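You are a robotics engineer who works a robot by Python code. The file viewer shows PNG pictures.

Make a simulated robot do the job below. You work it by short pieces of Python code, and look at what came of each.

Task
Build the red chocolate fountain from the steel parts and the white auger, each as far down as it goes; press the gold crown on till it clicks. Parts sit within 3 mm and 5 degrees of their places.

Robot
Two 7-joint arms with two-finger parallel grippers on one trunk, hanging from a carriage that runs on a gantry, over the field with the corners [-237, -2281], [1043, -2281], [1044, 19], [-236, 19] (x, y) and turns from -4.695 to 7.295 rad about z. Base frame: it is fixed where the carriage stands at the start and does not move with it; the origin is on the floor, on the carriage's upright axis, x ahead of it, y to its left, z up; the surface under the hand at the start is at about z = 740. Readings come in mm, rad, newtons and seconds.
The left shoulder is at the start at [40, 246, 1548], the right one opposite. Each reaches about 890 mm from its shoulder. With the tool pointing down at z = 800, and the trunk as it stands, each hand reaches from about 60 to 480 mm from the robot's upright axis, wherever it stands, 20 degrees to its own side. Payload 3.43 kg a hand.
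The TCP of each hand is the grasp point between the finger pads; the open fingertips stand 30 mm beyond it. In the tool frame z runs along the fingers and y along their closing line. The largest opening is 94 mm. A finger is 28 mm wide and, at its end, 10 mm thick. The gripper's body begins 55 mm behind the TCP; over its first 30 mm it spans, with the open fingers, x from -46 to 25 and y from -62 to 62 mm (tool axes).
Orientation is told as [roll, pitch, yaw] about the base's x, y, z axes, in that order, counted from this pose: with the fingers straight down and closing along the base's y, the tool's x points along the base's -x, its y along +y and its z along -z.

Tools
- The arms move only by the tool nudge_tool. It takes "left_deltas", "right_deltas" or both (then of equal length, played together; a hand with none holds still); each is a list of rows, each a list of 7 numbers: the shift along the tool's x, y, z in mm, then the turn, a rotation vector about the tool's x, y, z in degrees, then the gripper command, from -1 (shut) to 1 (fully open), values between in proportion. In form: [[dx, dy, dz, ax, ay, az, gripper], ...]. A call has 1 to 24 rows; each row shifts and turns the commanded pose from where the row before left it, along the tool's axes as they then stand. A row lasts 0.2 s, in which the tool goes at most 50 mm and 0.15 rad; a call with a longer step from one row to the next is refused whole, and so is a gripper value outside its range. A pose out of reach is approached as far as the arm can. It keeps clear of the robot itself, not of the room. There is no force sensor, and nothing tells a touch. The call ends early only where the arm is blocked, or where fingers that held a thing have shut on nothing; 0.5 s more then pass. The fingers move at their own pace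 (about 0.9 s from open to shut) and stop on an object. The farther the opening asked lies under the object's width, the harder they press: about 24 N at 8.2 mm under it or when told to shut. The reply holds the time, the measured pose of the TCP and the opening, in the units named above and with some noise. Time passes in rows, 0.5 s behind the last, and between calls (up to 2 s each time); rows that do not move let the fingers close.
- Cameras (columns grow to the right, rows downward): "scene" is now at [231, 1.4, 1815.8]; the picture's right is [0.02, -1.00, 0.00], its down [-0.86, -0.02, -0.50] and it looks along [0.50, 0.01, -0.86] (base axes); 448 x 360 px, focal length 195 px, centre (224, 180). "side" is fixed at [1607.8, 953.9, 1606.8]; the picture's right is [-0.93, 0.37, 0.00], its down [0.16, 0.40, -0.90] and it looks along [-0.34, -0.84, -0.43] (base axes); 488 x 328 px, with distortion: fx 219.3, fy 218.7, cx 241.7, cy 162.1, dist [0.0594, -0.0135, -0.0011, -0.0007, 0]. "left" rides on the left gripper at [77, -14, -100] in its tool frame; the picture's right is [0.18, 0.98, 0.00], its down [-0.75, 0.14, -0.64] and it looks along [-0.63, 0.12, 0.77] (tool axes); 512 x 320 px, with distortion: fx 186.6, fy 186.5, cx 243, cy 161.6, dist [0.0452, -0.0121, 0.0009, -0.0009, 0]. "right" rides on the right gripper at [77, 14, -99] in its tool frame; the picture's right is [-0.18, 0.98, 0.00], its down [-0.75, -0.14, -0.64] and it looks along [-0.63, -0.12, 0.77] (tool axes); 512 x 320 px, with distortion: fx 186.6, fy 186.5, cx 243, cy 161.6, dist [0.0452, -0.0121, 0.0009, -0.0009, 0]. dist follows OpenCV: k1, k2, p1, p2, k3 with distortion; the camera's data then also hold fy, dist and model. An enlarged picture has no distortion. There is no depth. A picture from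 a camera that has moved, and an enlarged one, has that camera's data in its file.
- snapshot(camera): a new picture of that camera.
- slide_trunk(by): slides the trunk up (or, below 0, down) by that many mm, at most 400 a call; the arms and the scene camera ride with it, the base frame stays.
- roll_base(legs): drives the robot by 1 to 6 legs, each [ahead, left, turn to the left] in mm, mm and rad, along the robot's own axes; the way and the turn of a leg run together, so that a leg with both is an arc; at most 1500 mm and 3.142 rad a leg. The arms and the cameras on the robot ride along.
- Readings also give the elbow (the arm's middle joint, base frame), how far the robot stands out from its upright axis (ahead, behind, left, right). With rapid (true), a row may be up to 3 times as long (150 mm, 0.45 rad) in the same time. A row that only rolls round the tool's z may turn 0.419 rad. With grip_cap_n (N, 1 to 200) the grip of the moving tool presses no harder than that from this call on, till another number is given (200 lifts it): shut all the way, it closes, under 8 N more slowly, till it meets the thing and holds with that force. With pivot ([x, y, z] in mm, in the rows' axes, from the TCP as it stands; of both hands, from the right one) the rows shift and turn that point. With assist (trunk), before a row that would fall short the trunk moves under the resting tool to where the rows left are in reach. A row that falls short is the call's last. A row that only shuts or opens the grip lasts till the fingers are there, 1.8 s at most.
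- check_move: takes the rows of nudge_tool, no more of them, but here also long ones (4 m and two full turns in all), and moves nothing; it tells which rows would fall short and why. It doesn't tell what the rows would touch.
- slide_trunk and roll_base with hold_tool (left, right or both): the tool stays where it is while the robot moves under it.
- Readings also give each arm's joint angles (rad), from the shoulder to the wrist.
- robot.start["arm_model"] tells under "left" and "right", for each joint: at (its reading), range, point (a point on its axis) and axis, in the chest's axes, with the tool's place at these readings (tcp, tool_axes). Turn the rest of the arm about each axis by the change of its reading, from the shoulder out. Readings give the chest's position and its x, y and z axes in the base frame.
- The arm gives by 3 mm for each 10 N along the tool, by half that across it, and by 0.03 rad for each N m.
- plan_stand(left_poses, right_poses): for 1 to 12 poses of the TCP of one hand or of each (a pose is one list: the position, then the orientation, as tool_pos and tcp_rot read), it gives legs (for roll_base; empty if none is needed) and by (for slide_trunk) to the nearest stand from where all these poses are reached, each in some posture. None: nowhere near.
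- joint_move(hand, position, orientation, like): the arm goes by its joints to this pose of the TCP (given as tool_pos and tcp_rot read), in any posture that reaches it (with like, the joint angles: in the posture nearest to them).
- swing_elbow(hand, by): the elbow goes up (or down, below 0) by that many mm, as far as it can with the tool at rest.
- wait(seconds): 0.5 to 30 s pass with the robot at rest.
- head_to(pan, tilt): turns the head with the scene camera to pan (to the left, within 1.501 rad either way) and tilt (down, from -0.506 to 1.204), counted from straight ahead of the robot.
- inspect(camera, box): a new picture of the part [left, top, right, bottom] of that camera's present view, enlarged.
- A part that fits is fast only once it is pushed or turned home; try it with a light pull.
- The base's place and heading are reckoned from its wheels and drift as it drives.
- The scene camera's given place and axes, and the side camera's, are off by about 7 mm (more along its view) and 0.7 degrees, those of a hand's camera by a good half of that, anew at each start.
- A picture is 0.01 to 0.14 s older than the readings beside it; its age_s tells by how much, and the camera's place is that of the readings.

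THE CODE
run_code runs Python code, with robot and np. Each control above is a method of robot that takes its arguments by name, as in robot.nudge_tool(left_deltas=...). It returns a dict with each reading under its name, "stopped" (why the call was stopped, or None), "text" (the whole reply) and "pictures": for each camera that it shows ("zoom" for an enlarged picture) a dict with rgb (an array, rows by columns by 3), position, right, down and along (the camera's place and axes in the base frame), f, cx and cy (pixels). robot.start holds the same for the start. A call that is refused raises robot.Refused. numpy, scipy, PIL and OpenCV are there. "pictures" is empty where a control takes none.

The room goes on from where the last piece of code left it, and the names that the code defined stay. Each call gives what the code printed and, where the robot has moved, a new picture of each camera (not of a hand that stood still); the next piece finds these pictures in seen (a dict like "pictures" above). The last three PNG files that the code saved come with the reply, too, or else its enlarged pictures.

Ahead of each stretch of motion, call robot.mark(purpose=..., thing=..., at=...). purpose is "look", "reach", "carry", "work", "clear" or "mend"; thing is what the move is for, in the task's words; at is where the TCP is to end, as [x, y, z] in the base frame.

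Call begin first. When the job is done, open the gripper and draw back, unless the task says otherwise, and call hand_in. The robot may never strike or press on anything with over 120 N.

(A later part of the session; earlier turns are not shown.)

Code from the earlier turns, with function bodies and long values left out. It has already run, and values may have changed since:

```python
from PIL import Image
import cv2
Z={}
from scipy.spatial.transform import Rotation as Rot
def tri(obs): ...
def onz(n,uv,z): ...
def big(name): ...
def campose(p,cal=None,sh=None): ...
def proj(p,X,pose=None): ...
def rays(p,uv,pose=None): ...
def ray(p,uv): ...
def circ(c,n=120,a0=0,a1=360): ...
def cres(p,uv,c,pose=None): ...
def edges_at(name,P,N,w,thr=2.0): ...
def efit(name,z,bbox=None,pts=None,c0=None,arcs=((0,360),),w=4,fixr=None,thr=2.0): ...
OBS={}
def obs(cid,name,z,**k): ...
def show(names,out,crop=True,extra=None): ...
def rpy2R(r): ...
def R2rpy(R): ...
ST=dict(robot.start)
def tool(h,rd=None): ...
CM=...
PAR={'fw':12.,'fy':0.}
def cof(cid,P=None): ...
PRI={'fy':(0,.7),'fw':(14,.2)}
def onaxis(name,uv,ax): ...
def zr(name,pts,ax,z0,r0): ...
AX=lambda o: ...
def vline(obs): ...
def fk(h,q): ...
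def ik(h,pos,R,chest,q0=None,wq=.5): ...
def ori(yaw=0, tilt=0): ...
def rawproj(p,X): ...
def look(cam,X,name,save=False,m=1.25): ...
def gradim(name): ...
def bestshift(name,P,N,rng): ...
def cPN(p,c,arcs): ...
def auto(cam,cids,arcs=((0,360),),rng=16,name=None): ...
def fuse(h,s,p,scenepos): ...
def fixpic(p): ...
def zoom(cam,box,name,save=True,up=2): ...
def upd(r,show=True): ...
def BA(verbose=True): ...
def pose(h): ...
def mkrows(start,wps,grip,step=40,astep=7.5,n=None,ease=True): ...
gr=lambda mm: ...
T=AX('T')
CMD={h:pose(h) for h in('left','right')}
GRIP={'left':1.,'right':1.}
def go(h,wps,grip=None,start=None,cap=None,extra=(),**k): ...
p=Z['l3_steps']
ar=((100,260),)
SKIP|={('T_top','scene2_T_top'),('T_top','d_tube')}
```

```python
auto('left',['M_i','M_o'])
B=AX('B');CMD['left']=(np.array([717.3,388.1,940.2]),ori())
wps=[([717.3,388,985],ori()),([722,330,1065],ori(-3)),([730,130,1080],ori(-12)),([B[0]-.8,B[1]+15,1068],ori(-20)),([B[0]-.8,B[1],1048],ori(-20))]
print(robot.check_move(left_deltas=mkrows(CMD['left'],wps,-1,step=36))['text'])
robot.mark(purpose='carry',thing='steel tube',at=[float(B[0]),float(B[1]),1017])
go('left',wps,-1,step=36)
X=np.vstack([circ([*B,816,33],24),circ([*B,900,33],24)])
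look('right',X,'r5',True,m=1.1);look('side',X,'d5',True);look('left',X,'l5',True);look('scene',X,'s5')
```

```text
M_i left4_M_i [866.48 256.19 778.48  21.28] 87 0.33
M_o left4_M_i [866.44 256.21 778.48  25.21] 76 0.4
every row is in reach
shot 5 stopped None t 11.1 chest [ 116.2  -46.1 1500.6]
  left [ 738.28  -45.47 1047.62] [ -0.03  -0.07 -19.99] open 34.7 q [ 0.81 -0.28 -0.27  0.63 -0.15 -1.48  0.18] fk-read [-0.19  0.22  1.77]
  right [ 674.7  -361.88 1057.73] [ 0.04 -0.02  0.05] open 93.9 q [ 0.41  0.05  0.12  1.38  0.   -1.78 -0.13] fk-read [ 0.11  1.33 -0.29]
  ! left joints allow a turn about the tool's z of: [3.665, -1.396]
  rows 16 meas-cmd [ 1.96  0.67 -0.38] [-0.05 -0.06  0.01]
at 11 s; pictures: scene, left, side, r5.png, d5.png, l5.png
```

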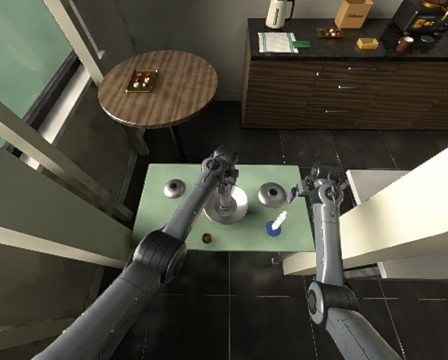

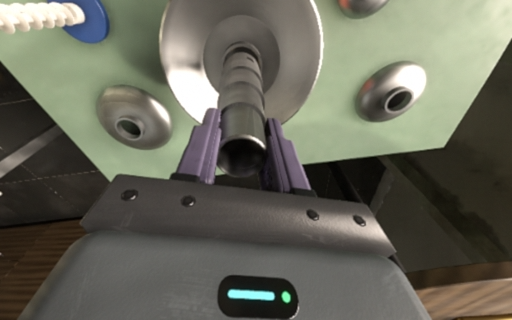

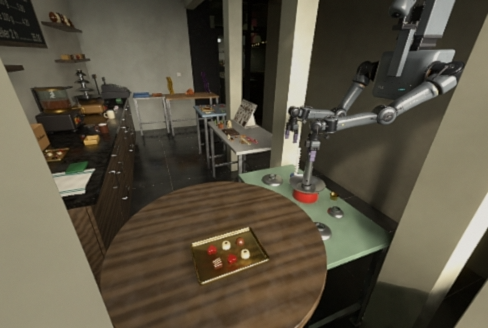

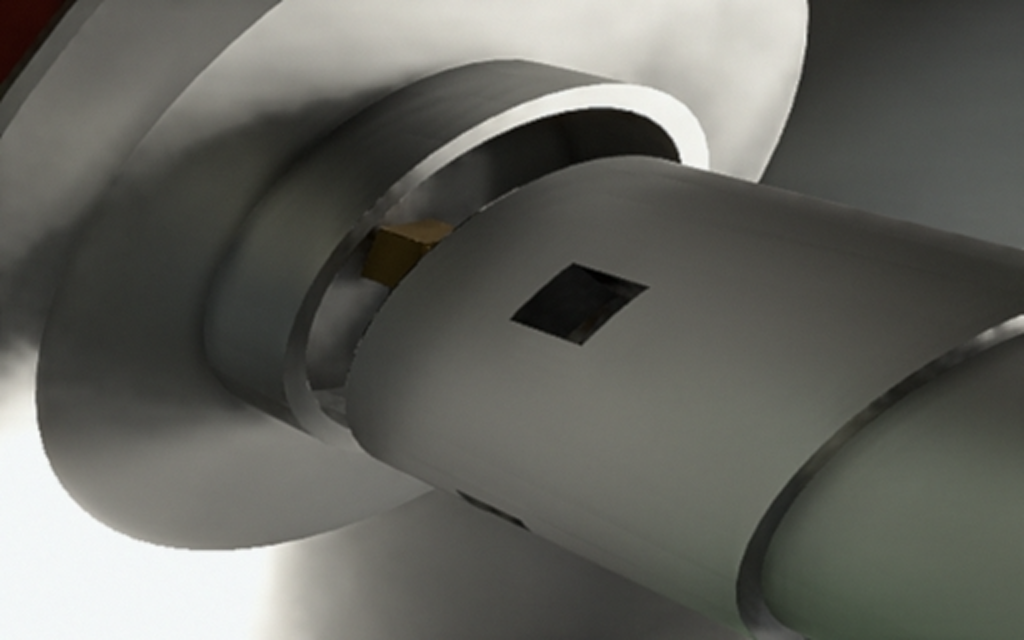

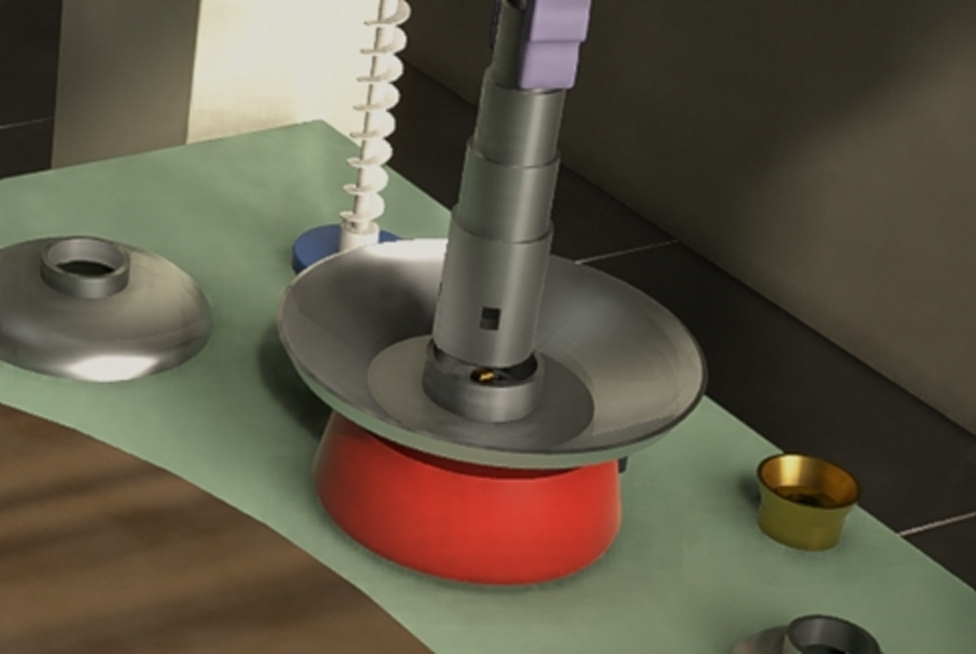

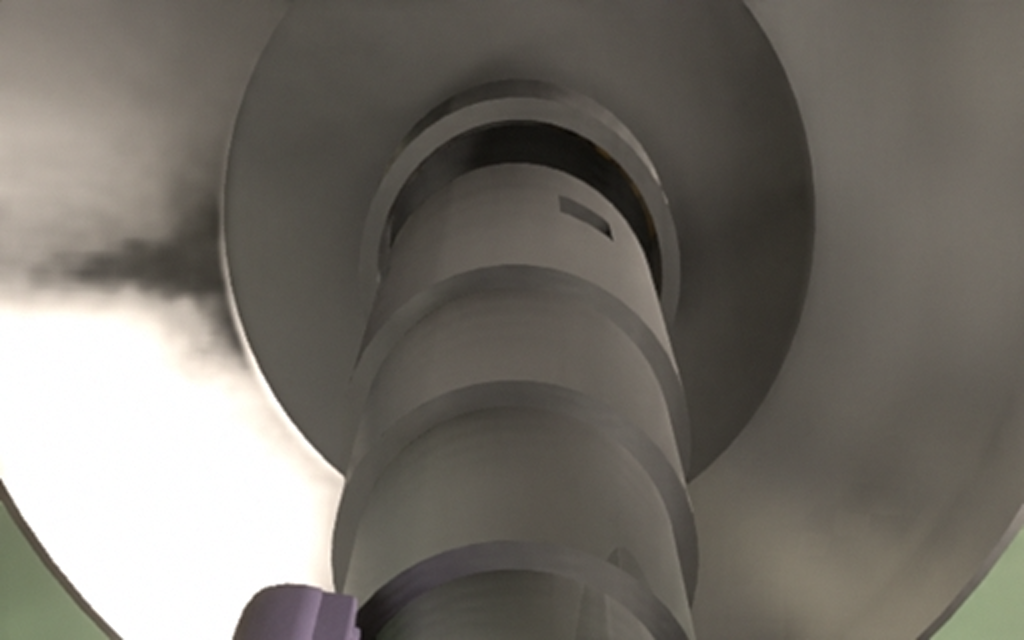

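```python
def rel(items):
    # items: (name, circle of the moving part, circle of the reference); gives the moving centre in the reference's map
    A=np.zeros((3,3));b=np.zeros(3);L=[]
    for n,cm,cr,ref in items:
        o,_=campose(Z[n]);d=cm[:3]-o;w=1/np.linalg.norm(d)**1;d/=np.linalg.norm(d)
        X=cm[:3]-(cr[:3]-ref[:3]);M=np.eye(3)-np.outer(d,d);A+=w*M;b+=w*M@X;L.append((M,X))
    x=np.linalg.solve(A,b);print('centre',x,'resid',[round(float(np.linalg.norm(M@(x-X))),2) for M,X in L]);return x
zs=PAR['zsock']
a1=obs('sock_i','r5',zs,pts=[(306,365),(330,290),(400,200),(500,133),(610,107),(680,155)],arcs=((130,320),))
b1=obs('tb','r5',848,pts=[(347,400),(375,315),(450,232),(530,182),(630,156)],arcs=((165,320),),fixr=27)
a2=obs('sock_i','l5',zs,pts=[(380,255),(410,180),(460,136),(520,120),(600,147),(650,212),(662,280)],arcs=((70,240),))
b2=obs('tb','l5',848,pts=[(398,232),(430,195),(470,171),(520,163),(580,178),(630,222)],arcs=((95,225),),fixr=27)
auto('side',['floor'],name='d5',arcs=((120,350),));a3=OBS[('floor','d5')][0]
b3=obs('tb','d5',848,pts=[(432,338),(445,356),(470,365),(495,367),(520,362),(534,349)],arcs=((-30,125),),fixr=27)
rel([('r5',b1,a1,cof('sock_i')),('l5',b2,a2,cof('sock_i')),('d5',b3,a3,cof('floor'))]);print(B)
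b1=obs('t1','r5',925.5,pts=[(737,590),(770,505),(850,422),(940,360),(1020,317)],arcs=((205,310),),fixr=27)
b2=obs('t1','l5',925.5,pts=[(360,360),(400,310),(450,277),(520,264),(600,288),(660,345),(685,410)],arcs=((95,225),),fixr=27)
rel([('r5',b1,a1,cof('sock_i')),('l5',b2,a2,cof('sock_i'))])
ns=[auto('left',['M_i','M_o']),auto('left',['L_i','L_o'])]
show(['r5','l5','d5']+ns,'o1')
```

```text
sock_i r5 [737.81 -46.13 838.19  28.37] 41 0.39
tb r5 [741.81 -45.93 848.    27.  ] 27 0.54
sock_i l5 [737.69 -45.57 838.19  28.26] 40 0.24
tb l5 [741.64 -46.71 848.    27.  ] 29 0.44
floor d5 [737.19 -46.05 816.23  61.8 ] 44 0.27
tb d5 [739.   -47.69 848.    27.  ] 33 0.59
centre [740.61 -47.09 849.17] resid [0.05, 0.2, 0.84]
[737.12 -46.14]
t1 r5 [740.53 -46.35 925.5   27.  ] 25 0.3
t1 l5 [740.59 -46.45 925.5   27.  ] 29 0.44
centre [739.73 -46.97 926.  ] resid [0.19, 0.11]
M_i left5_M_i [867.02 254.05 778.48  21.21] 90 0.25
M_o left5_M_i [866.99 253.91 778.48  25.24] 86 0.3
L_i left5_L_i [ 835.27 -315.52  781.41   24.31] 82 0.31
L_o left5_L_i [ 835.27 -315.46  781.41   28.29] 83 0.31
at 11 s; pictures: o1.png
```

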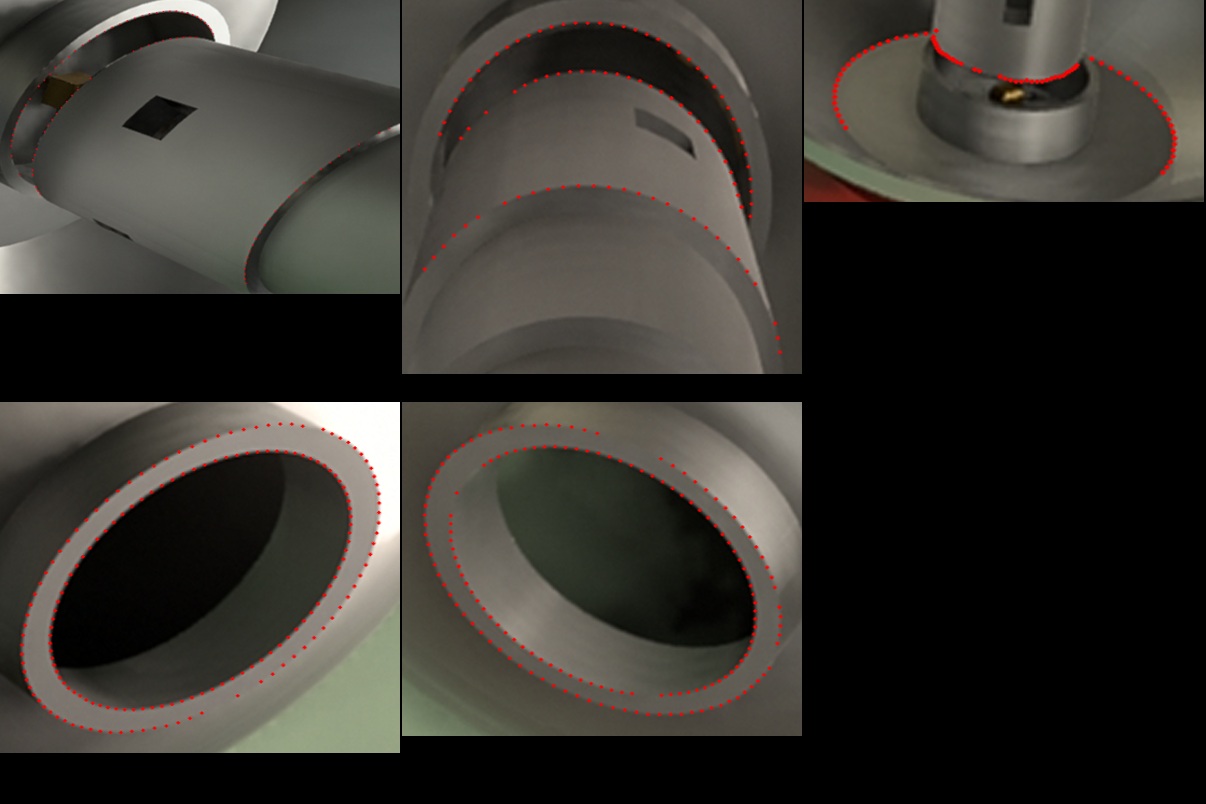

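```python
def nud(h,ds,**k):
    p,R=CMD[h];return go(h,[(p+np.array(d),R) for d in ds],**k)
nud('left',[(-2.7,1,-4),(-2.7,1,-16)],step=6)
look('right',X,'r6',True,m=1.1);look('left',X,'l6',True)
```

```text
shot 6 stopped None t 12.3 chest [ 116.1  -46.1 1500.6]
  left [ 734.28  -45.57 1031.66] [  0.02  -0.05 -19.99] open 34.7 q [ 0.81 -0.28 -0.28  0.59 -0.14 -1.44  0.18] fk-read [ 0.04  1.04 -0.01]
  right [ 674.57 -361.93 1057.73] [ 0.05 -0.02  0.05] open 93.9 q [ 0.41  0.05  0.12  1.38  0.   -1.78 -0.13] fk-read [ 0.17  1.42 -0.28]
  ! left joints allow a turn about the tool's z of: [3.665, -1.222]
  rows 5 meas-cmd [ 0.66 -0.43 -0.34] [ 0.   -0.05  0.01]
at 12 s; pictures: scene, left, side, r6.png, l6.png
```

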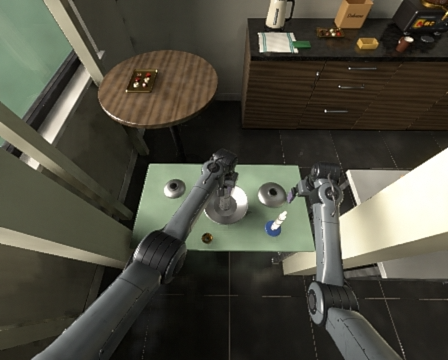

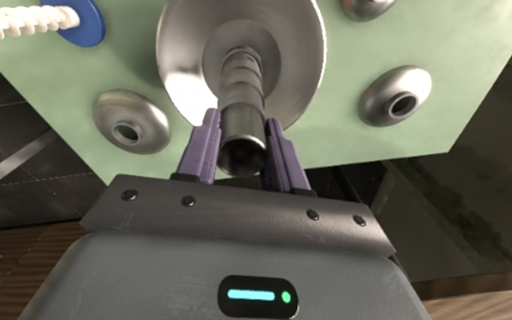

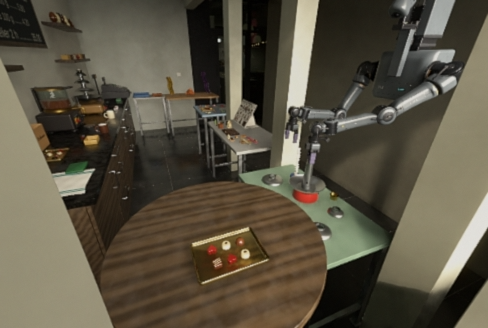

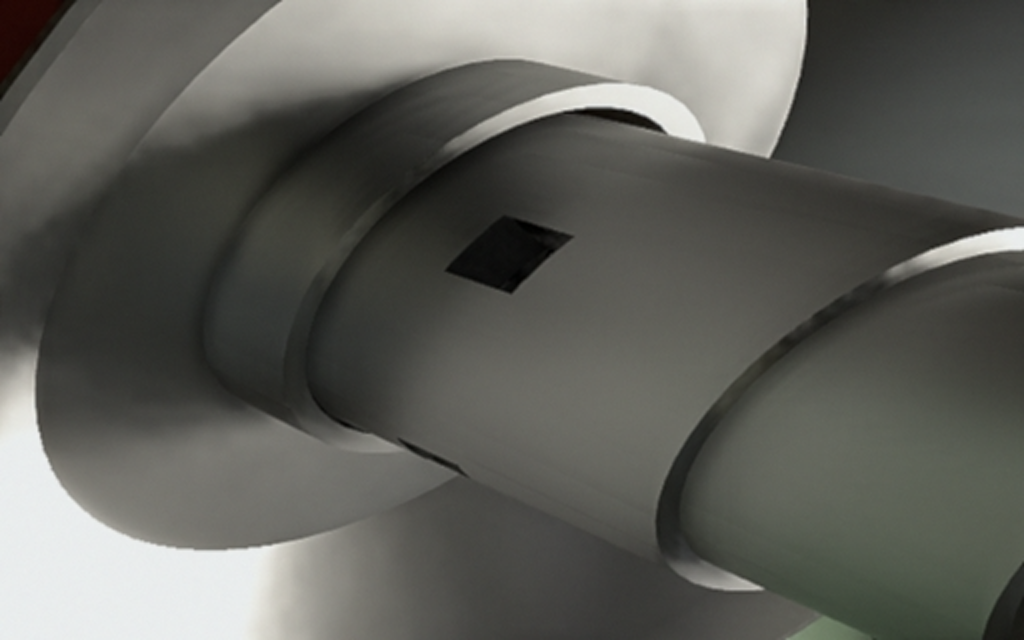

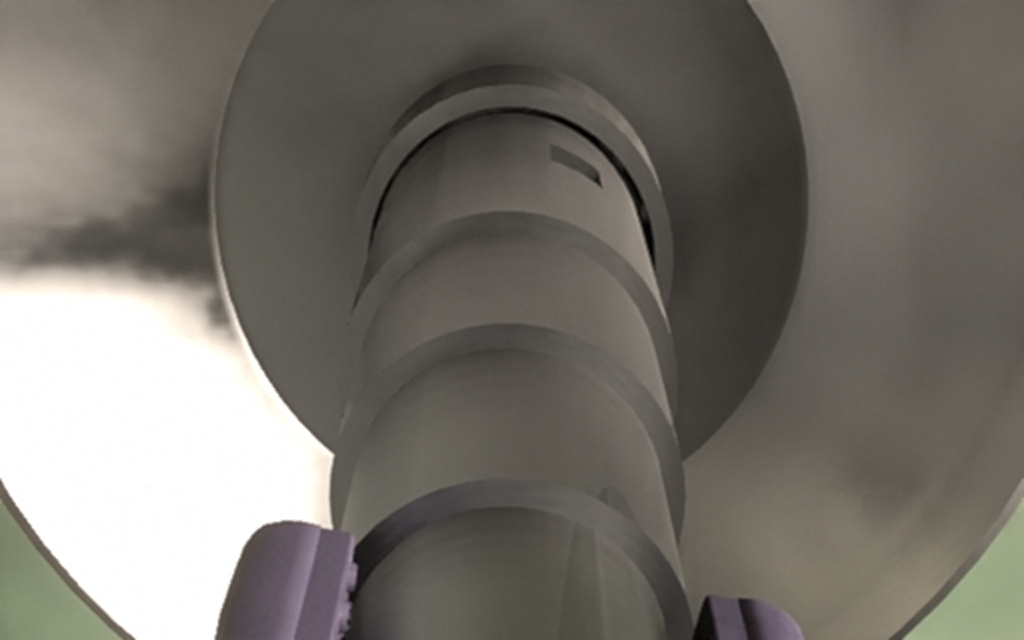

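```python
nud('left',[(.4,.4,-19)],step=6)
look('right',X,'r7',True,m=1.1);look('left',X,'l7',False)
look('side',np.vstack([circ([*B,816,33],24),circ([*B,1040,33],24)]),'d7',True,m=1.05)
a1=obs('sock_i','r7',zs,c0=OBS[('sock_i','r5')][0],arcs=((130,320),))
def tubez(name,uv,ax,r=27):
    o,d=ray(Z[name],uv);q=o[:2]-ax;a=d[:2]@d[:2];b=q@d[:2];t=(-b-np.sqrt(b*b-a*(q@q-r*r)))/a;return o+t*d
print(tubez('r5',(511,320),np.array([740.5,-47])),tubez('r6',(446,270),np.array([737.3,-46.5])))
```

```text
shot 7 stopped None t 13.5 chest [ 116.3  -46.2 1500.8]
  left [ 734.81  -45.37 1016.07] [  0.02  -0.06 -20.08] open 34.6 q [ 0.85 -0.29 -0.28  0.48 -0.13 -1.36  0.17] fk-read [0.18 0.39 0.15]
  right [ 674.83 -362.02 1057.76] [ 0.04 -0.03  0.05] open 93.9 q [ 0.41  0.05  0.12  1.37  0.   -1.78 -0.13] fk-read [-0.25  1.45 -0.66]
  ! left joints allow a turn about the tool's z of: [3.491, -3.316]
  rows 5 meas-cmd [ 0.79 -0.63  3.07] [-0.01 -0.06 -0.08]
sock_i r7 [737.17 -46.51 838.19  28.31] 43 0.34
[729.42 -71.62 872.43] [726.02 -71.03 856.19]
at 14 s; pictures: scene, left, side, r7.png, d7.png
```

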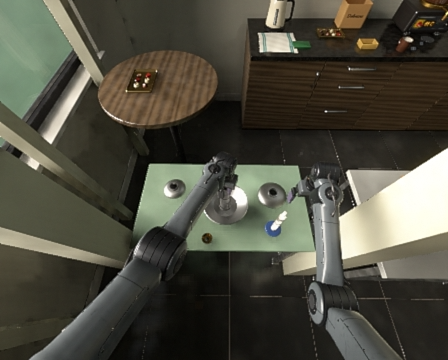

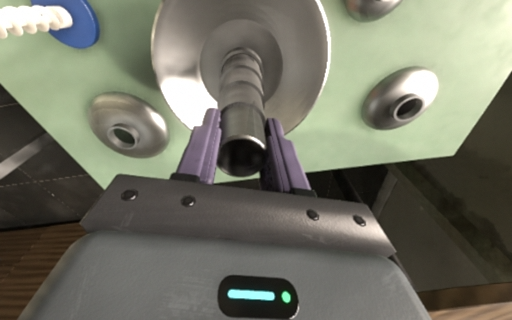

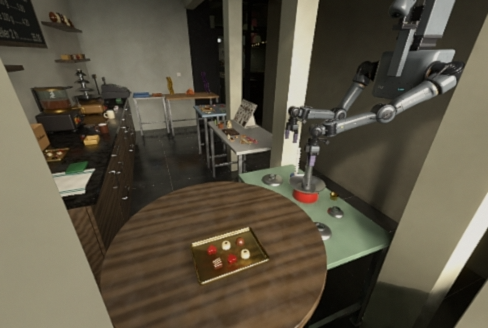

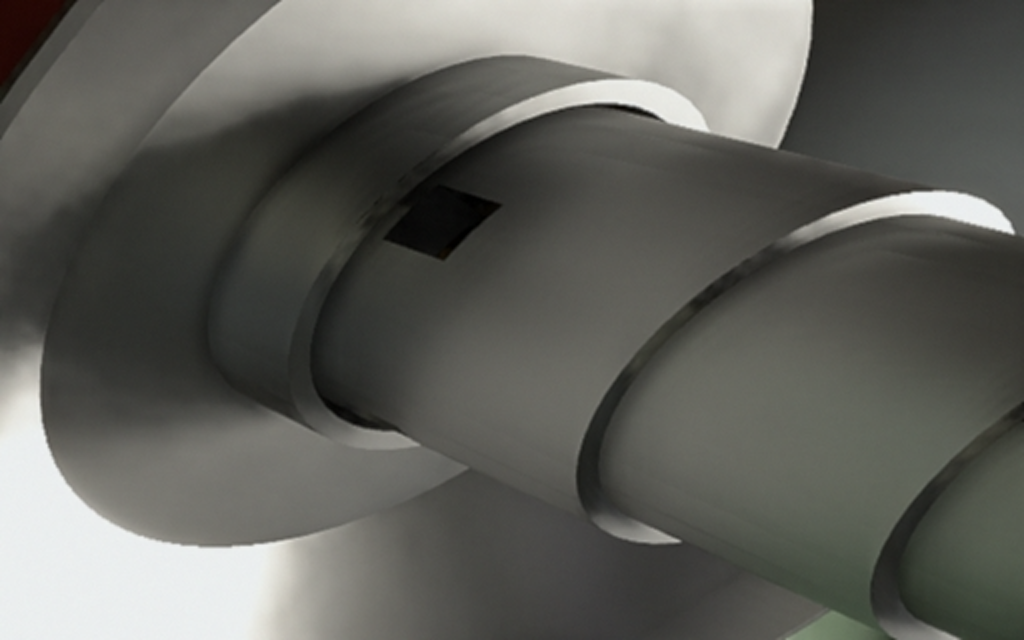

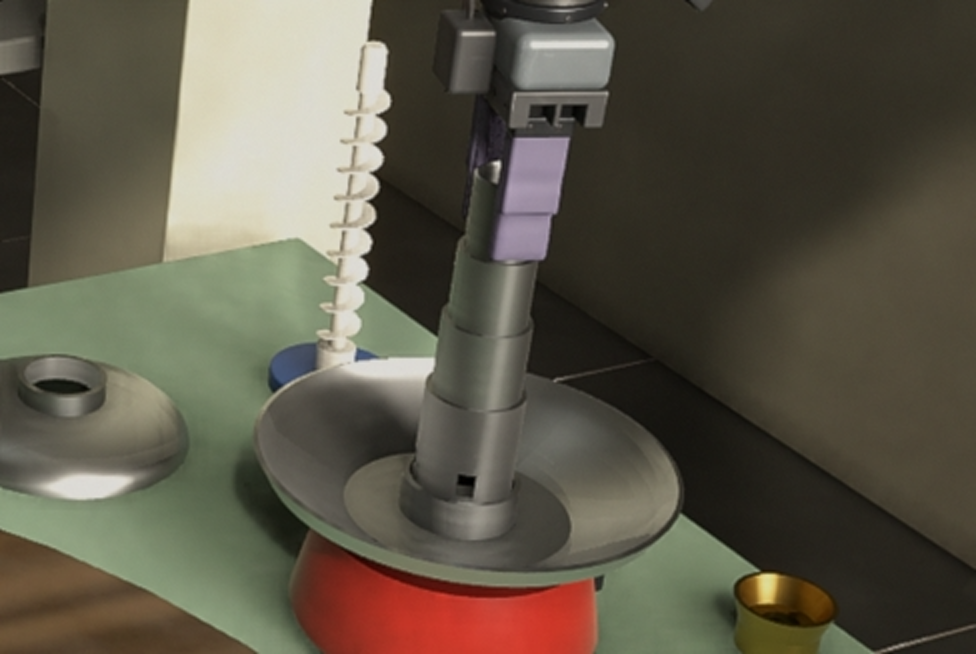

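```python
p,R=CMD['left']
wps=[(p+[0,0,50],R),(p+[8,60,75],ori(-22)),([770,165,1085],ori(-25))]
rows=[[0,0,0,0,0,0,gr(62)]]+mkrows(CMD['left'],wps,gr(62))
c=robot.check_move(left_deltas=rows)['text'];print(c)
if c.startswith('every'):
    robot.mark(purpose='clear',thing='steel tube',at=[770,165,1085])
    upd(robot.nudge_tool(left_deltas=rows));CMD['left']=(np.array(wps[-1][0],float),wps[-1][1]);GRIP['left']=gr(62)
    look('right',np.vstack([circ([636,-302,987,10],12),circ([636,-302,754,20],12)]),'r8',True)
    look('side',np.vstack([circ([636,-302,987,10],12),circ([636,-302,754,20],12)]),'d8',False)
    look('left',np.vstack([circ([636,-302,987,10],12),circ([636,-302,754,40],12)]),'l8',True)
    look('scene',np.vstack([circ([636,-302,987,10],12),circ([636,-302,754,20],12)]),'s8',True)
```

```text
every row is in reach
shot 8 stopped None t 16.5 chest [ 116.2  -46.2 1500.6]
  left [ 769.53  165.44 1085.3 ] [ -0.1   -0.14 -24.73] open 61.7 q [ 0.76 -0.02  0.02  0.9  -0.34 -1.66 -0.09] fk-read [-0.55  0.19 -0.09]
  right [ 674.75 -362.03 1057.78] [ 0.05 -0.02  0.05] open 93.9 q [ 0.41  0.05  0.12  1.38  0.   -1.78 -0.13] fk-read [ 0.01  1.42 -0.39]
  ! left joints allow a turn about the tool's z of: [3.84, -4.538]
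at 16 s; pictures: scene, left, side, r8.png, l8.png, s8.png
```

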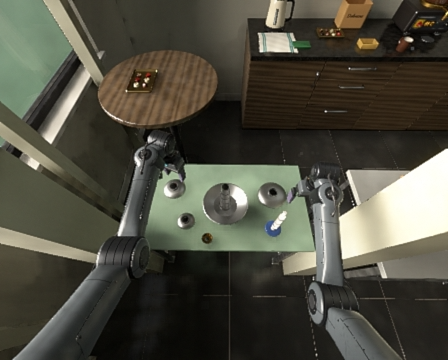

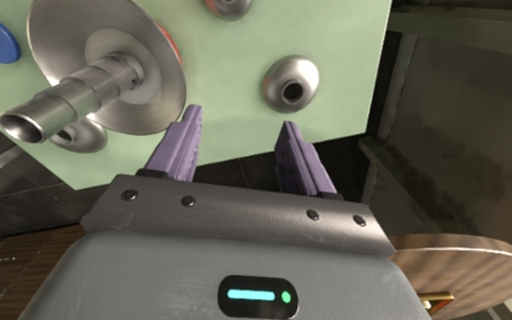

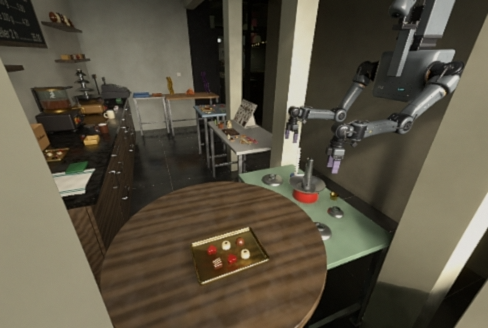

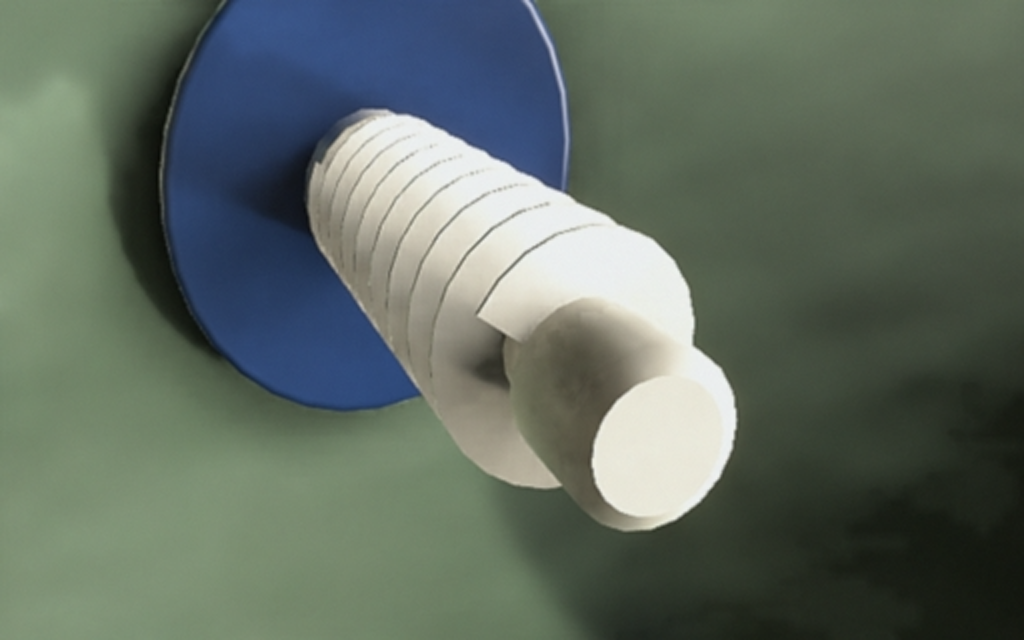

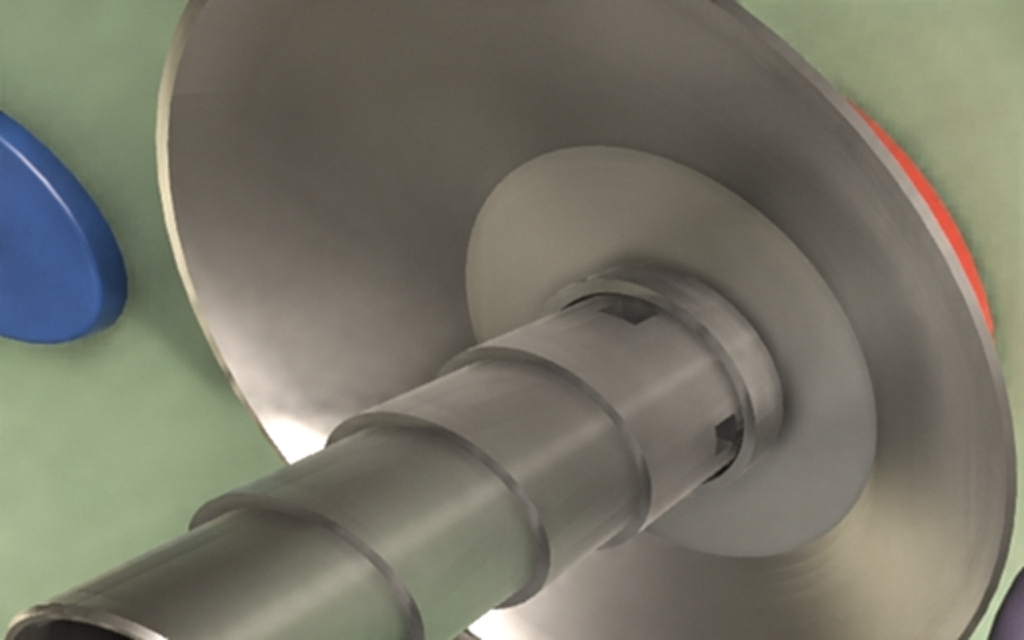

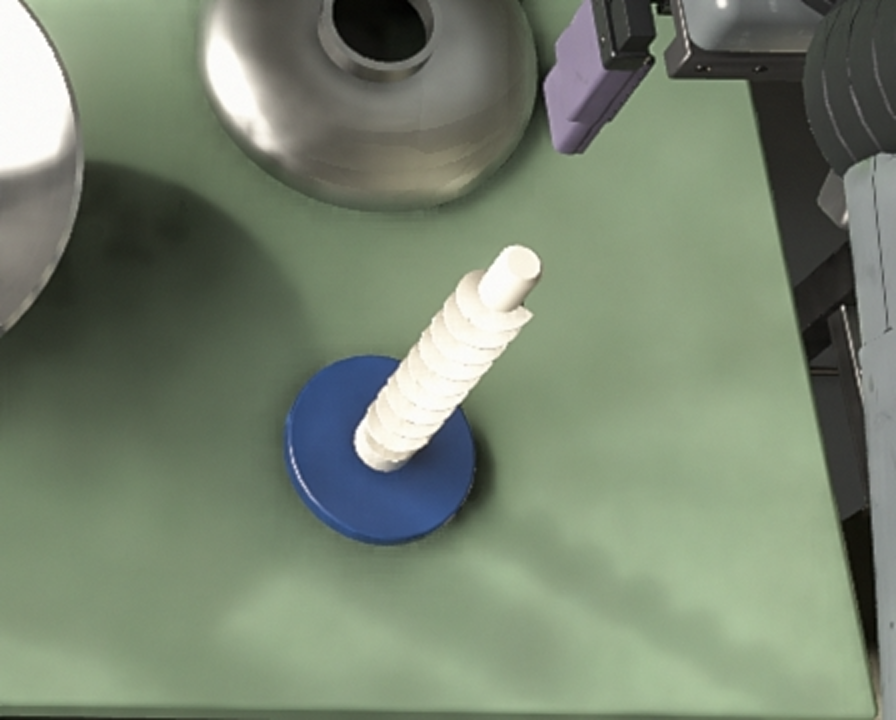

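```python
obs('A_top','r8',987,bbox=[592,376,723,517],arcs=((170,400),))
obs('A_top','r_augtop',987,bbox=[511,245,611,325],arcs=((170,380),))
CM['A_top']=('A','zA')
n=auto('right',['L_i','L_o']);auto('right',['floor'],arcs=((120,350),));auto('left',['floor'],name='l8',arcs=((-10,240),));auto('left',['M_i','M_o'])
SKIP|={('sock_i','r7')}
BA()
A=AX('A');B=AX('B')
print('top tri',tri([('r8',(657,446)),('r_augtop',(560,285)),('d_aug',(534,94)),('s8',(521,263))]))
X1,e=tri([('r8',(477,315)),('r_augtop',(451,103)),('s8',(533,315))]);print('flight top end',X1,e,np.degrees(np.arctan2(*(X1[:2]-A)[::-1])))
a=onz('r8',(477,315),X1[2]);b=onz('r8',(524,344),X1[2]);print('edge dir',np.degrees(np.arctan2(*(a-b)[1::-1])))
print('peg',[onz('r2_peg',uv,829) for uv in[(533,329),(586,319),(567,367),(515,378)]])
Image.fromarray(cv2.resize(big('r_augfoot')[270:450,410:620],None,fx=4,fy=4,interpolation=cv2.INTER_CUBIC)).save('a.png')
Image.fromarray(cv2.resize(big('l_aug')[250:560,0:330],None,fx=3,fy=3,interpolation=cv2.INTER_CUBIC)).save('b.png')
look('left',circ([*B,1023,22],24),'l8_top',True)
```

```text
A_top r8 [ 635.77 -301.32  987.      5.96] 55 0.31
A_top r_augtop [ 635.32 -301.    987.      6.02] 51 0.29
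L_i right8_L_i [ 835.06 -316.84  781.41   24.31] 77 0.32
L_o right8_L_i [ 835.05 -316.87  781.41   28.34] 80 0.4
floor right8_floor [737.25 -46.43 816.23  61.79] 51 0.27
floor l8 [737.77 -44.98 816.23  61.77] 61 0.19
M_i left8_M_i [867.01 255.3  778.48  21.27] 88 0.37
M_o left8_M_i [866.97 255.29 778.48  25.3 ] 83 0.34
   r_f2 [ 1.1  -4.46]
cost 49.25068725647047
fw=13.8(0.1), fy=0.7(0.2), xB=737.5(0.5), yB=-45.8(0.3), zsock=837.5(0.7), rsock_o=32.0(0.1), rsock_i=28.4(0.0), zfloor=815.5(0.7), rfloor=61.9(0.1), xC=574.2(0.5), yC=44.9(0.3), zC=771.4(0.8), rcrown_o=28.0(0.0), rcrown_i=24.9(0.0), xL=835.3(0.6), yL=-316.9(0.4), zL=780.5(0.8), rL_i=24.4(0.0), rL_o=28.4(0.1), xM=867.5(0.6), yM=255.1(0.4), zM=777.5(0.9), rM_i=21.3(0.0), rM_o=25.4(0.1), xS=671.9(0.5), yS=167.0(0.3), zS=774.3(0.8), rS_i=18.3(0.1), rS_o=22.4(0.1), xT=717.8(0.6), yT=388.3(0.4), zT=946.1(0.9), rT_top=18.0(0.1), zT3=903.8(1.1), rT3=21.0(0.1), rT3i=18.0(0.1), zT2=862.1(1.3), rT2=24.0(0.1), rT2i=21.0(0.1), zT1=818.4(1.5), rT1=26.9(0.1), rT1i=24.0(0.1), xA=636.0(0.6), yA=-301.1(0.3), zA=986.4(0.9), rA_top=6.0(0.1)
{'scene': array([  1.69,  -1.94,  -7.55, -12.42,   0.18,   4.75]), 'side': array([-2.04,  3.67,  3.66, -3.83,  5.49, -3.59]), 'left': array([ 0.75,  3.14, -1.37, -2.59,  2.7 ,  2.81]), 'right': array([ 2.42, -5.73, -2.16,  3.88, -1.99, -3.41])}
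{('left', 8): array([-0.2 ,  0.06,  0.02, -0.22, -0.7 ,  0.52]), ('right', 8): array([ 0.03,  0.04,  0.  ,  0.03, -0.04,  0.28])}
top tri (array([ 636.14, -300.77,  985.88]), [0.3, 0.4, 0.3, 0.8])
flight top end [ 627.88 -312.    953.97] [0.2, 0.2, 0.2] -126.5050622265822
edge dir -126.75987605973526
peg [array([733.88, -49.7 , 829.  ]), array([733.78, -43.32, 829.  ]), array([740.06, -42.9 , 829.  ]), array([740.35, -49.16, 829.  ])]
at 16 s; pictures: a.png, b.png, l8_top.png
```

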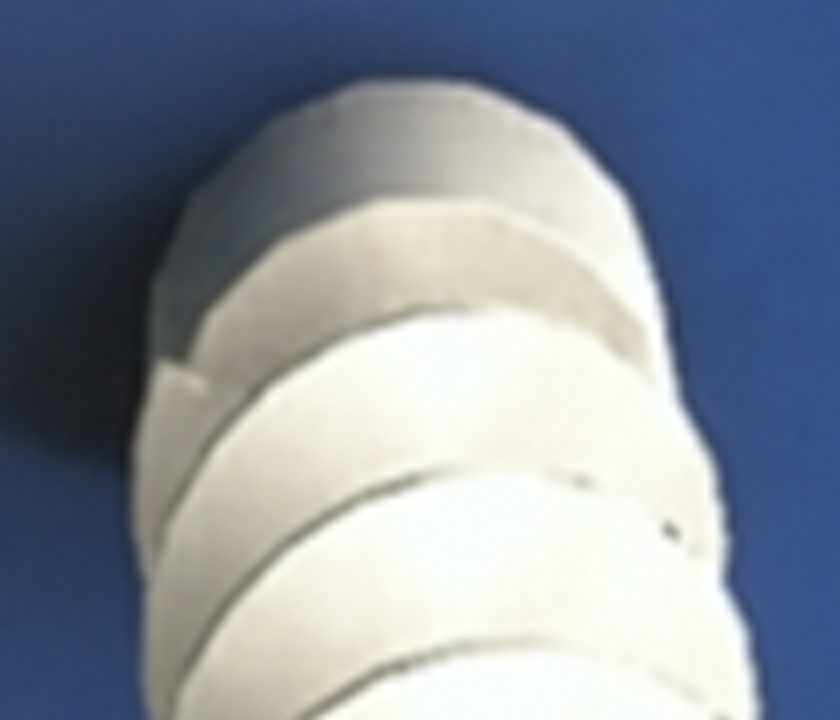

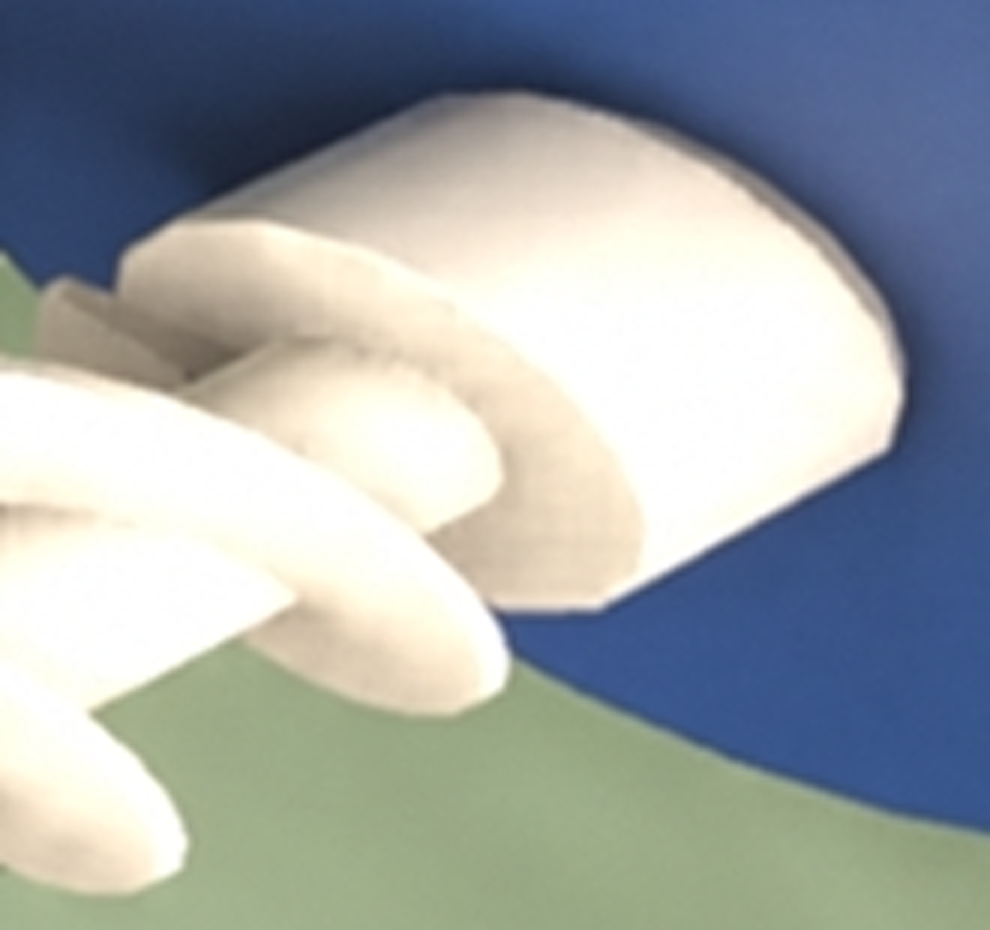

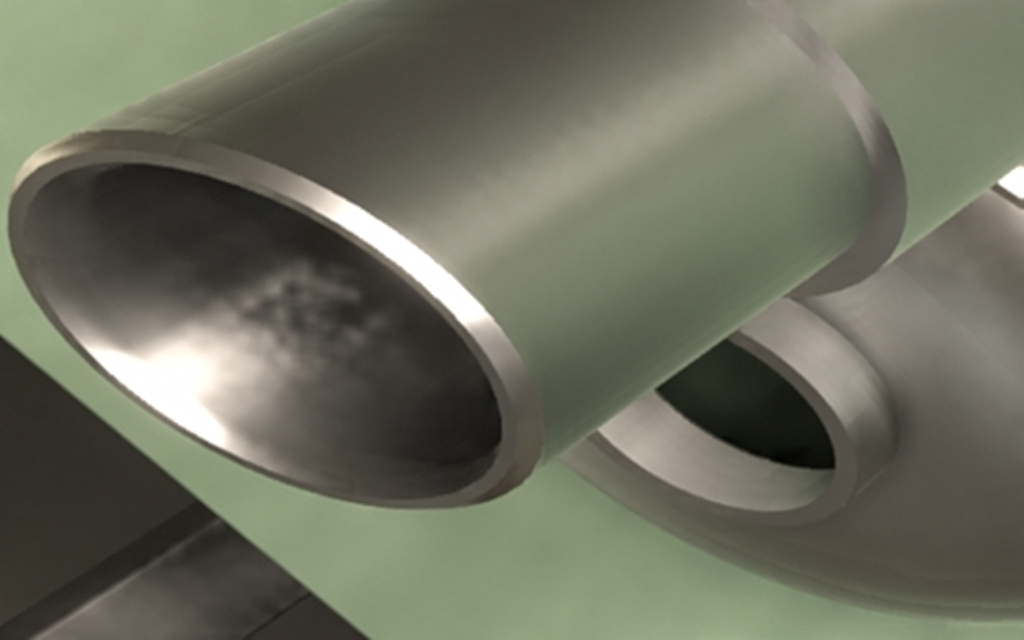

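```python
a=onz('r_augfoot',(450,359.5),775);print('flight start',a,np.degrees(np.arctan2(*(a[:2]-A)[::-1])),np.linalg.norm(a[:2]-A))
a,b=onz('s_base',(385,507),790),onz('s_base',(514,509),790);print('label',np.degrees(np.arctan2(*(a-b)[1::-1]))-90)
obs('F_i','l8_top',1023,bbox=[24,163,503,497],arcs=((0,200),));obs('F_o','l8_top',1022,bbox=[8,129,543,509],arcs=((-20,230),))
look('scene',circ([*B,1023,22],24),'s8_top');obs('F_o','s8_top',1022,c0=[*B,1022,18])
look('side',circ([*B,1023,22],24),'d8_top');obs('F_o','d8_top',1022,c0=[*B,1022,18])
show(['l8_top','s8_top','d8_top'],'o1')
def chk(h,wps,start=None):
    rows=[];p,R=start or CMD[h]
    for q,Rq in wps:
        q=np.array(q,float);rows.append([*map(float,R.T@(q-p)),*map(float,np.degrees(Rot.from_matrix(R.T@Rq).as_rotvec())),GRIP[h]]);p,R=q,Rq
    return robot.check_move(**{h+'_deltas':rows})['text']
for yaw in(-90,-52,-25,0,20,38,60,90):
    print(yaw,chk('right',[([760,-200,1100],ori(yaw)),([750,-100,1180],ori(yaw)),([*B,1200],ori(yaw)),([*B,1215],ori(yaw)),([*B,1230],ori(yaw)),([*B,1245],ori(yaw)),([*B,1260],ori(yaw)),([*B,1277],ori(yaw))]))
```

```text
flight start [ 627.27 -312.38  775.  ] -127.56344567586663 14.255986351910222
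label -0.1238182720047547
F_i l8_top [ 737.1   -46.41 1023.     15.95] 50 0.33
F_o l8_top [ 736.96  -45.66 1022.     17.96] 52 0.39
F_o s8_top [ 737.24  -46.25 1022.     16.97] 58 0.53
F_o d8_top [ 734.71  -48.77 1022.     16.54] 71 0.45
-90 right hand would fall short: row 8 (row 8: joint 6 at its end (1 is at the shoulder); short by 14.0 mm and 0.0 rad; another posture of the arm reaches the last pose; with assist the robot looks for a place from which the rows are in reach)
-52 right hand would fall short: row 8 (row 8: joint 6 at its end (1 is at the shoulder); short by 14.0 mm and 0.0 rad; another posture of the arm reaches the last pose; with assist the robot looks for a place from which the rows are in reach)
-25 right hand would fall short: row 8 (row 8: joint 6 at its end (1 is at the shoulder); short by 14.0 mm and 0.0 rad; another posture of the arm reaches the last pose; with assist the robot looks for a place from which the rows are in reach)
0 right hand would fall short: row 8 (row 8: joint 6 at its end (1 is at the shoulder); short by 14.0 mm and 0.0 rad; another posture of the arm reaches the last pose; with assist the robot looks for a place from which the rows are in reach)
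20 right hand would fall short: row 8 (row 8: joint 5, 6 at its end (1 is at the shoulder); short by 18.0 mm and 0.0 rad; another posture of the arm reaches the last pose; with assist the robot looks for a place from which the rows are in reach)
38 right hand would fall short: row 8 (row 8: joint 5, 6 at its end (1 is at the shoulder); short by 17.0 mm and 0.0 rad; another posture of the arm reaches the last pose; with assist the robot looks for a place from which the rows are in reach)
60 right hand would fall short: row 6, 7, 8 (row 6: the arm would meet the robot's body; short by 8.0 mm and 0.0 rad; another posture of the arm reaches the last pose; with assist the robot looks for a place from which the rows are in reach)
90 right hand would fall short: row 6, 7, 8 (row 6: the arm would meet the robot's body; short by 12.0 mm and 0.0 rad; another posture of the arm reaches the last pose; with assist the robot looks for a place from which the rows are in reach)
at 16 s; pictures: scene, side, o1.png
```

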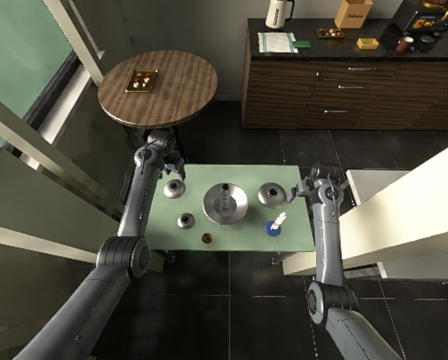

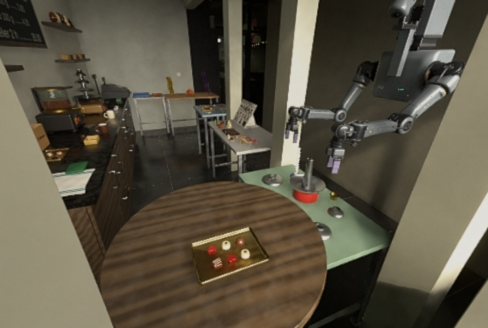

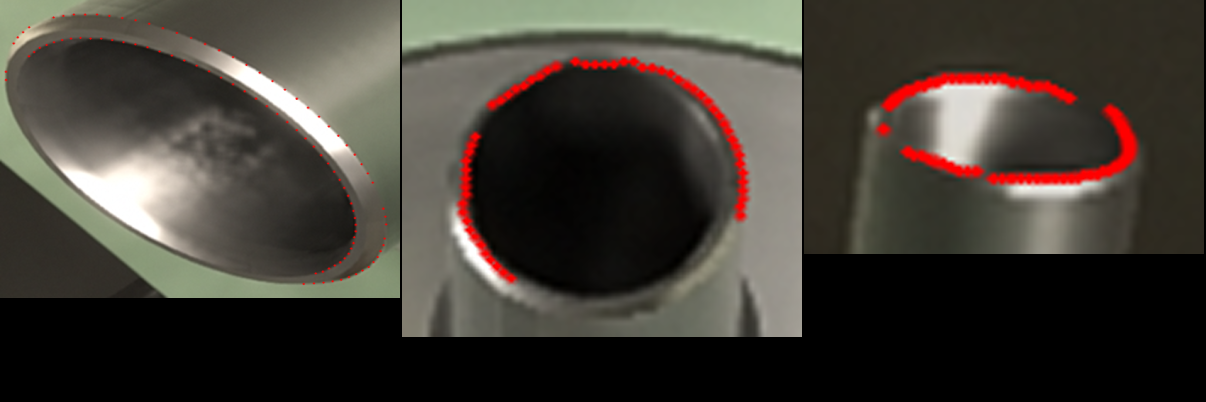

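```python
CMD['right']=(np.array([674.75,-361.9,1057.8]),ori())
robot.mark(purpose='reach',thing='white auger',at=[636,-301,996])
go('right',[([640,-307,1032],ori(-9)),([635.9,-301.2,996],ori(-10))],[1,gr(45),gr(36)],step=25)
look('right',np.vstack([circ([636,-302,987,30],12),circ([636,-302,754,20],12)]),'r9',True)
obs('A_top','r9',PAR['zA'],c0=cof('A_top'),w=10,arcs=((90,270),))
```

```text
shot 9 stopped None t 18.6 chest [ 116.2  -46.1 1500.9]
  left [ 769.07  165.22 1085.04] [ -0.07  -0.13 -24.71] open 61.7 q [ 0.75 -0.02  0.02  0.9  -0.34 -1.66 -0.09] fk-read [-0.59  0.22 -0.01]
  right [ 635.32 -301.78  995.17] [ 0.03  0.02 -9.85] open 37.4 q [ 0.26  0.    0.04  1.41 -0.1  -1.67  0.23] fk-read [ 0.48 -1.48  0.52]
  ! right joints allow a turn about the tool's z of: [4.014, -4.363]
  rows 6 meas-cmd [-0.58 -0.58 -0.83] [0.03 0.01 0.15]
A_top r9 [ 635.1  -300.94  986.36    5.91] 39 0.49
at 19 s; pictures: scene, right, side, r9.png
```

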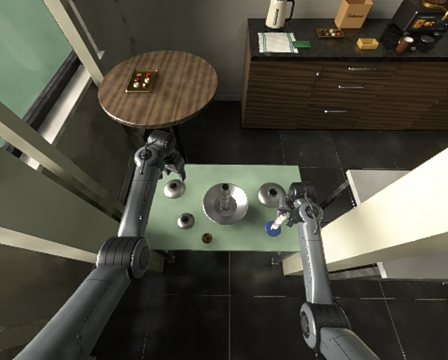

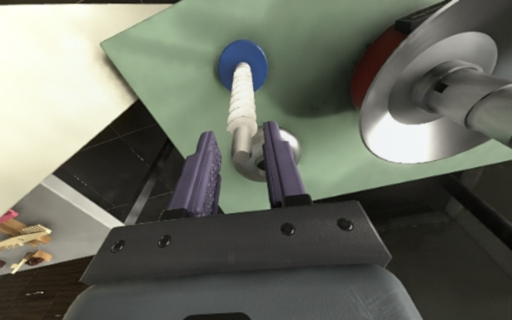

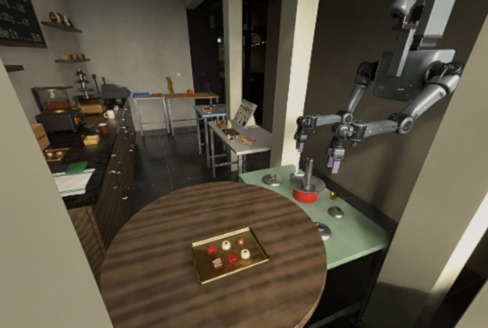

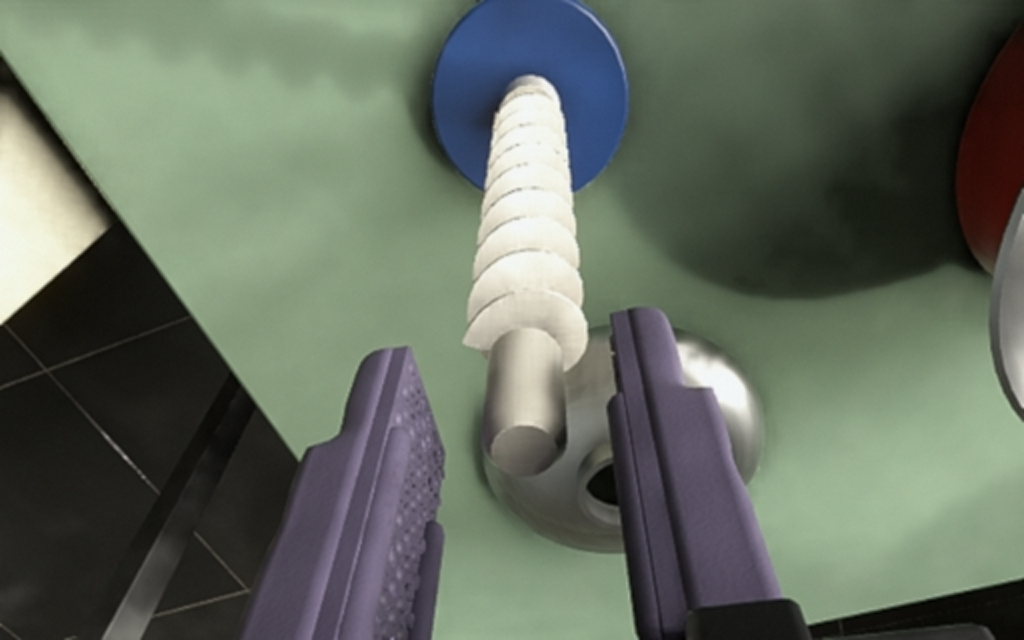

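```python
nud('right',[(0,.7,0)],grip=gr(28),extra=[[0,0,0,0,0,0,-1]])
if 10<ST['right_opening']<19:
    robot.mark(purpose='carry',thing='white auger',at=[737.3,-46,1058])
    z0=robot.snapshot(camera='scene')['pictures']['scene']['position'][2]
    upd(robot.slide_trunk(by=28))
    dz=robot.snapshot(camera='scene')['pictures']['scene']['position'][2]-z0
    for h in CMD: CMD[h]=(CMD[h][0]+[0,0,dz],CMD[h][1])
look('right',np.vstack([circ([636,-302,1015,30],12),circ([636,-302,754,20],12)]),'r11',True)
look('side',np.vstack([circ([636,-302,1015,30],12),circ([636,-302,754,20],12)]),'d11',True,m=1.05)
look('scene',np.vstack([circ([636,-302,815,30],12),circ([636,-302,754,20],12)]),'s11',True,m=1.05)
```

```text
shot 10 stopped None t 19.8 chest [ 116.2  -46.1 1500.9]
  left [ 769.09  165.22 1085.06] [ -0.08  -0.13 -24.71] open 61.7 q [ 0.75 -0.02  0.02  0.9  -0.34 -1.66 -0.09] fk-read [-0.64  0.22 -0.06]
  right [ 635.19 -301.07  995.62] [-0.01  0.01 -9.84] open 15.0 q [ 0.26  0.    0.04  1.41 -0.09 -1.67  0.23] fk-read [ 0.81  0.64 -0.41]
  ! right joints allow a turn about the tool's z of: [4.014, -4.363]
  rows 2 meas-cmd [-0.71 -0.57 -0.38] [-0.01  0.02  0.16]
shot 11 stopped None t 20.6 chest [ 116.3  -46.1 1529.7]
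  left [ 769.69  164.85 1113.07] [ -0.09  -0.17 -24.76] open 61.7 q [ 0.76 -0.02  0.02  0.89 -0.37 -1.66 -0.06] fk-read [-1.11 -0.6  -0.15]
  right [ 635.54 -300.95 1023.57] [ 0.06  0.02 -9.98] open 15.0 q [ 0.26 -0.    0.06  1.41 -0.17 -1.67  0.29] fk-read [ 0.87 -0.25  0.91]
at 21 s; pictures: scene, right, left, side, r11.png, d11.png, s11.png
```

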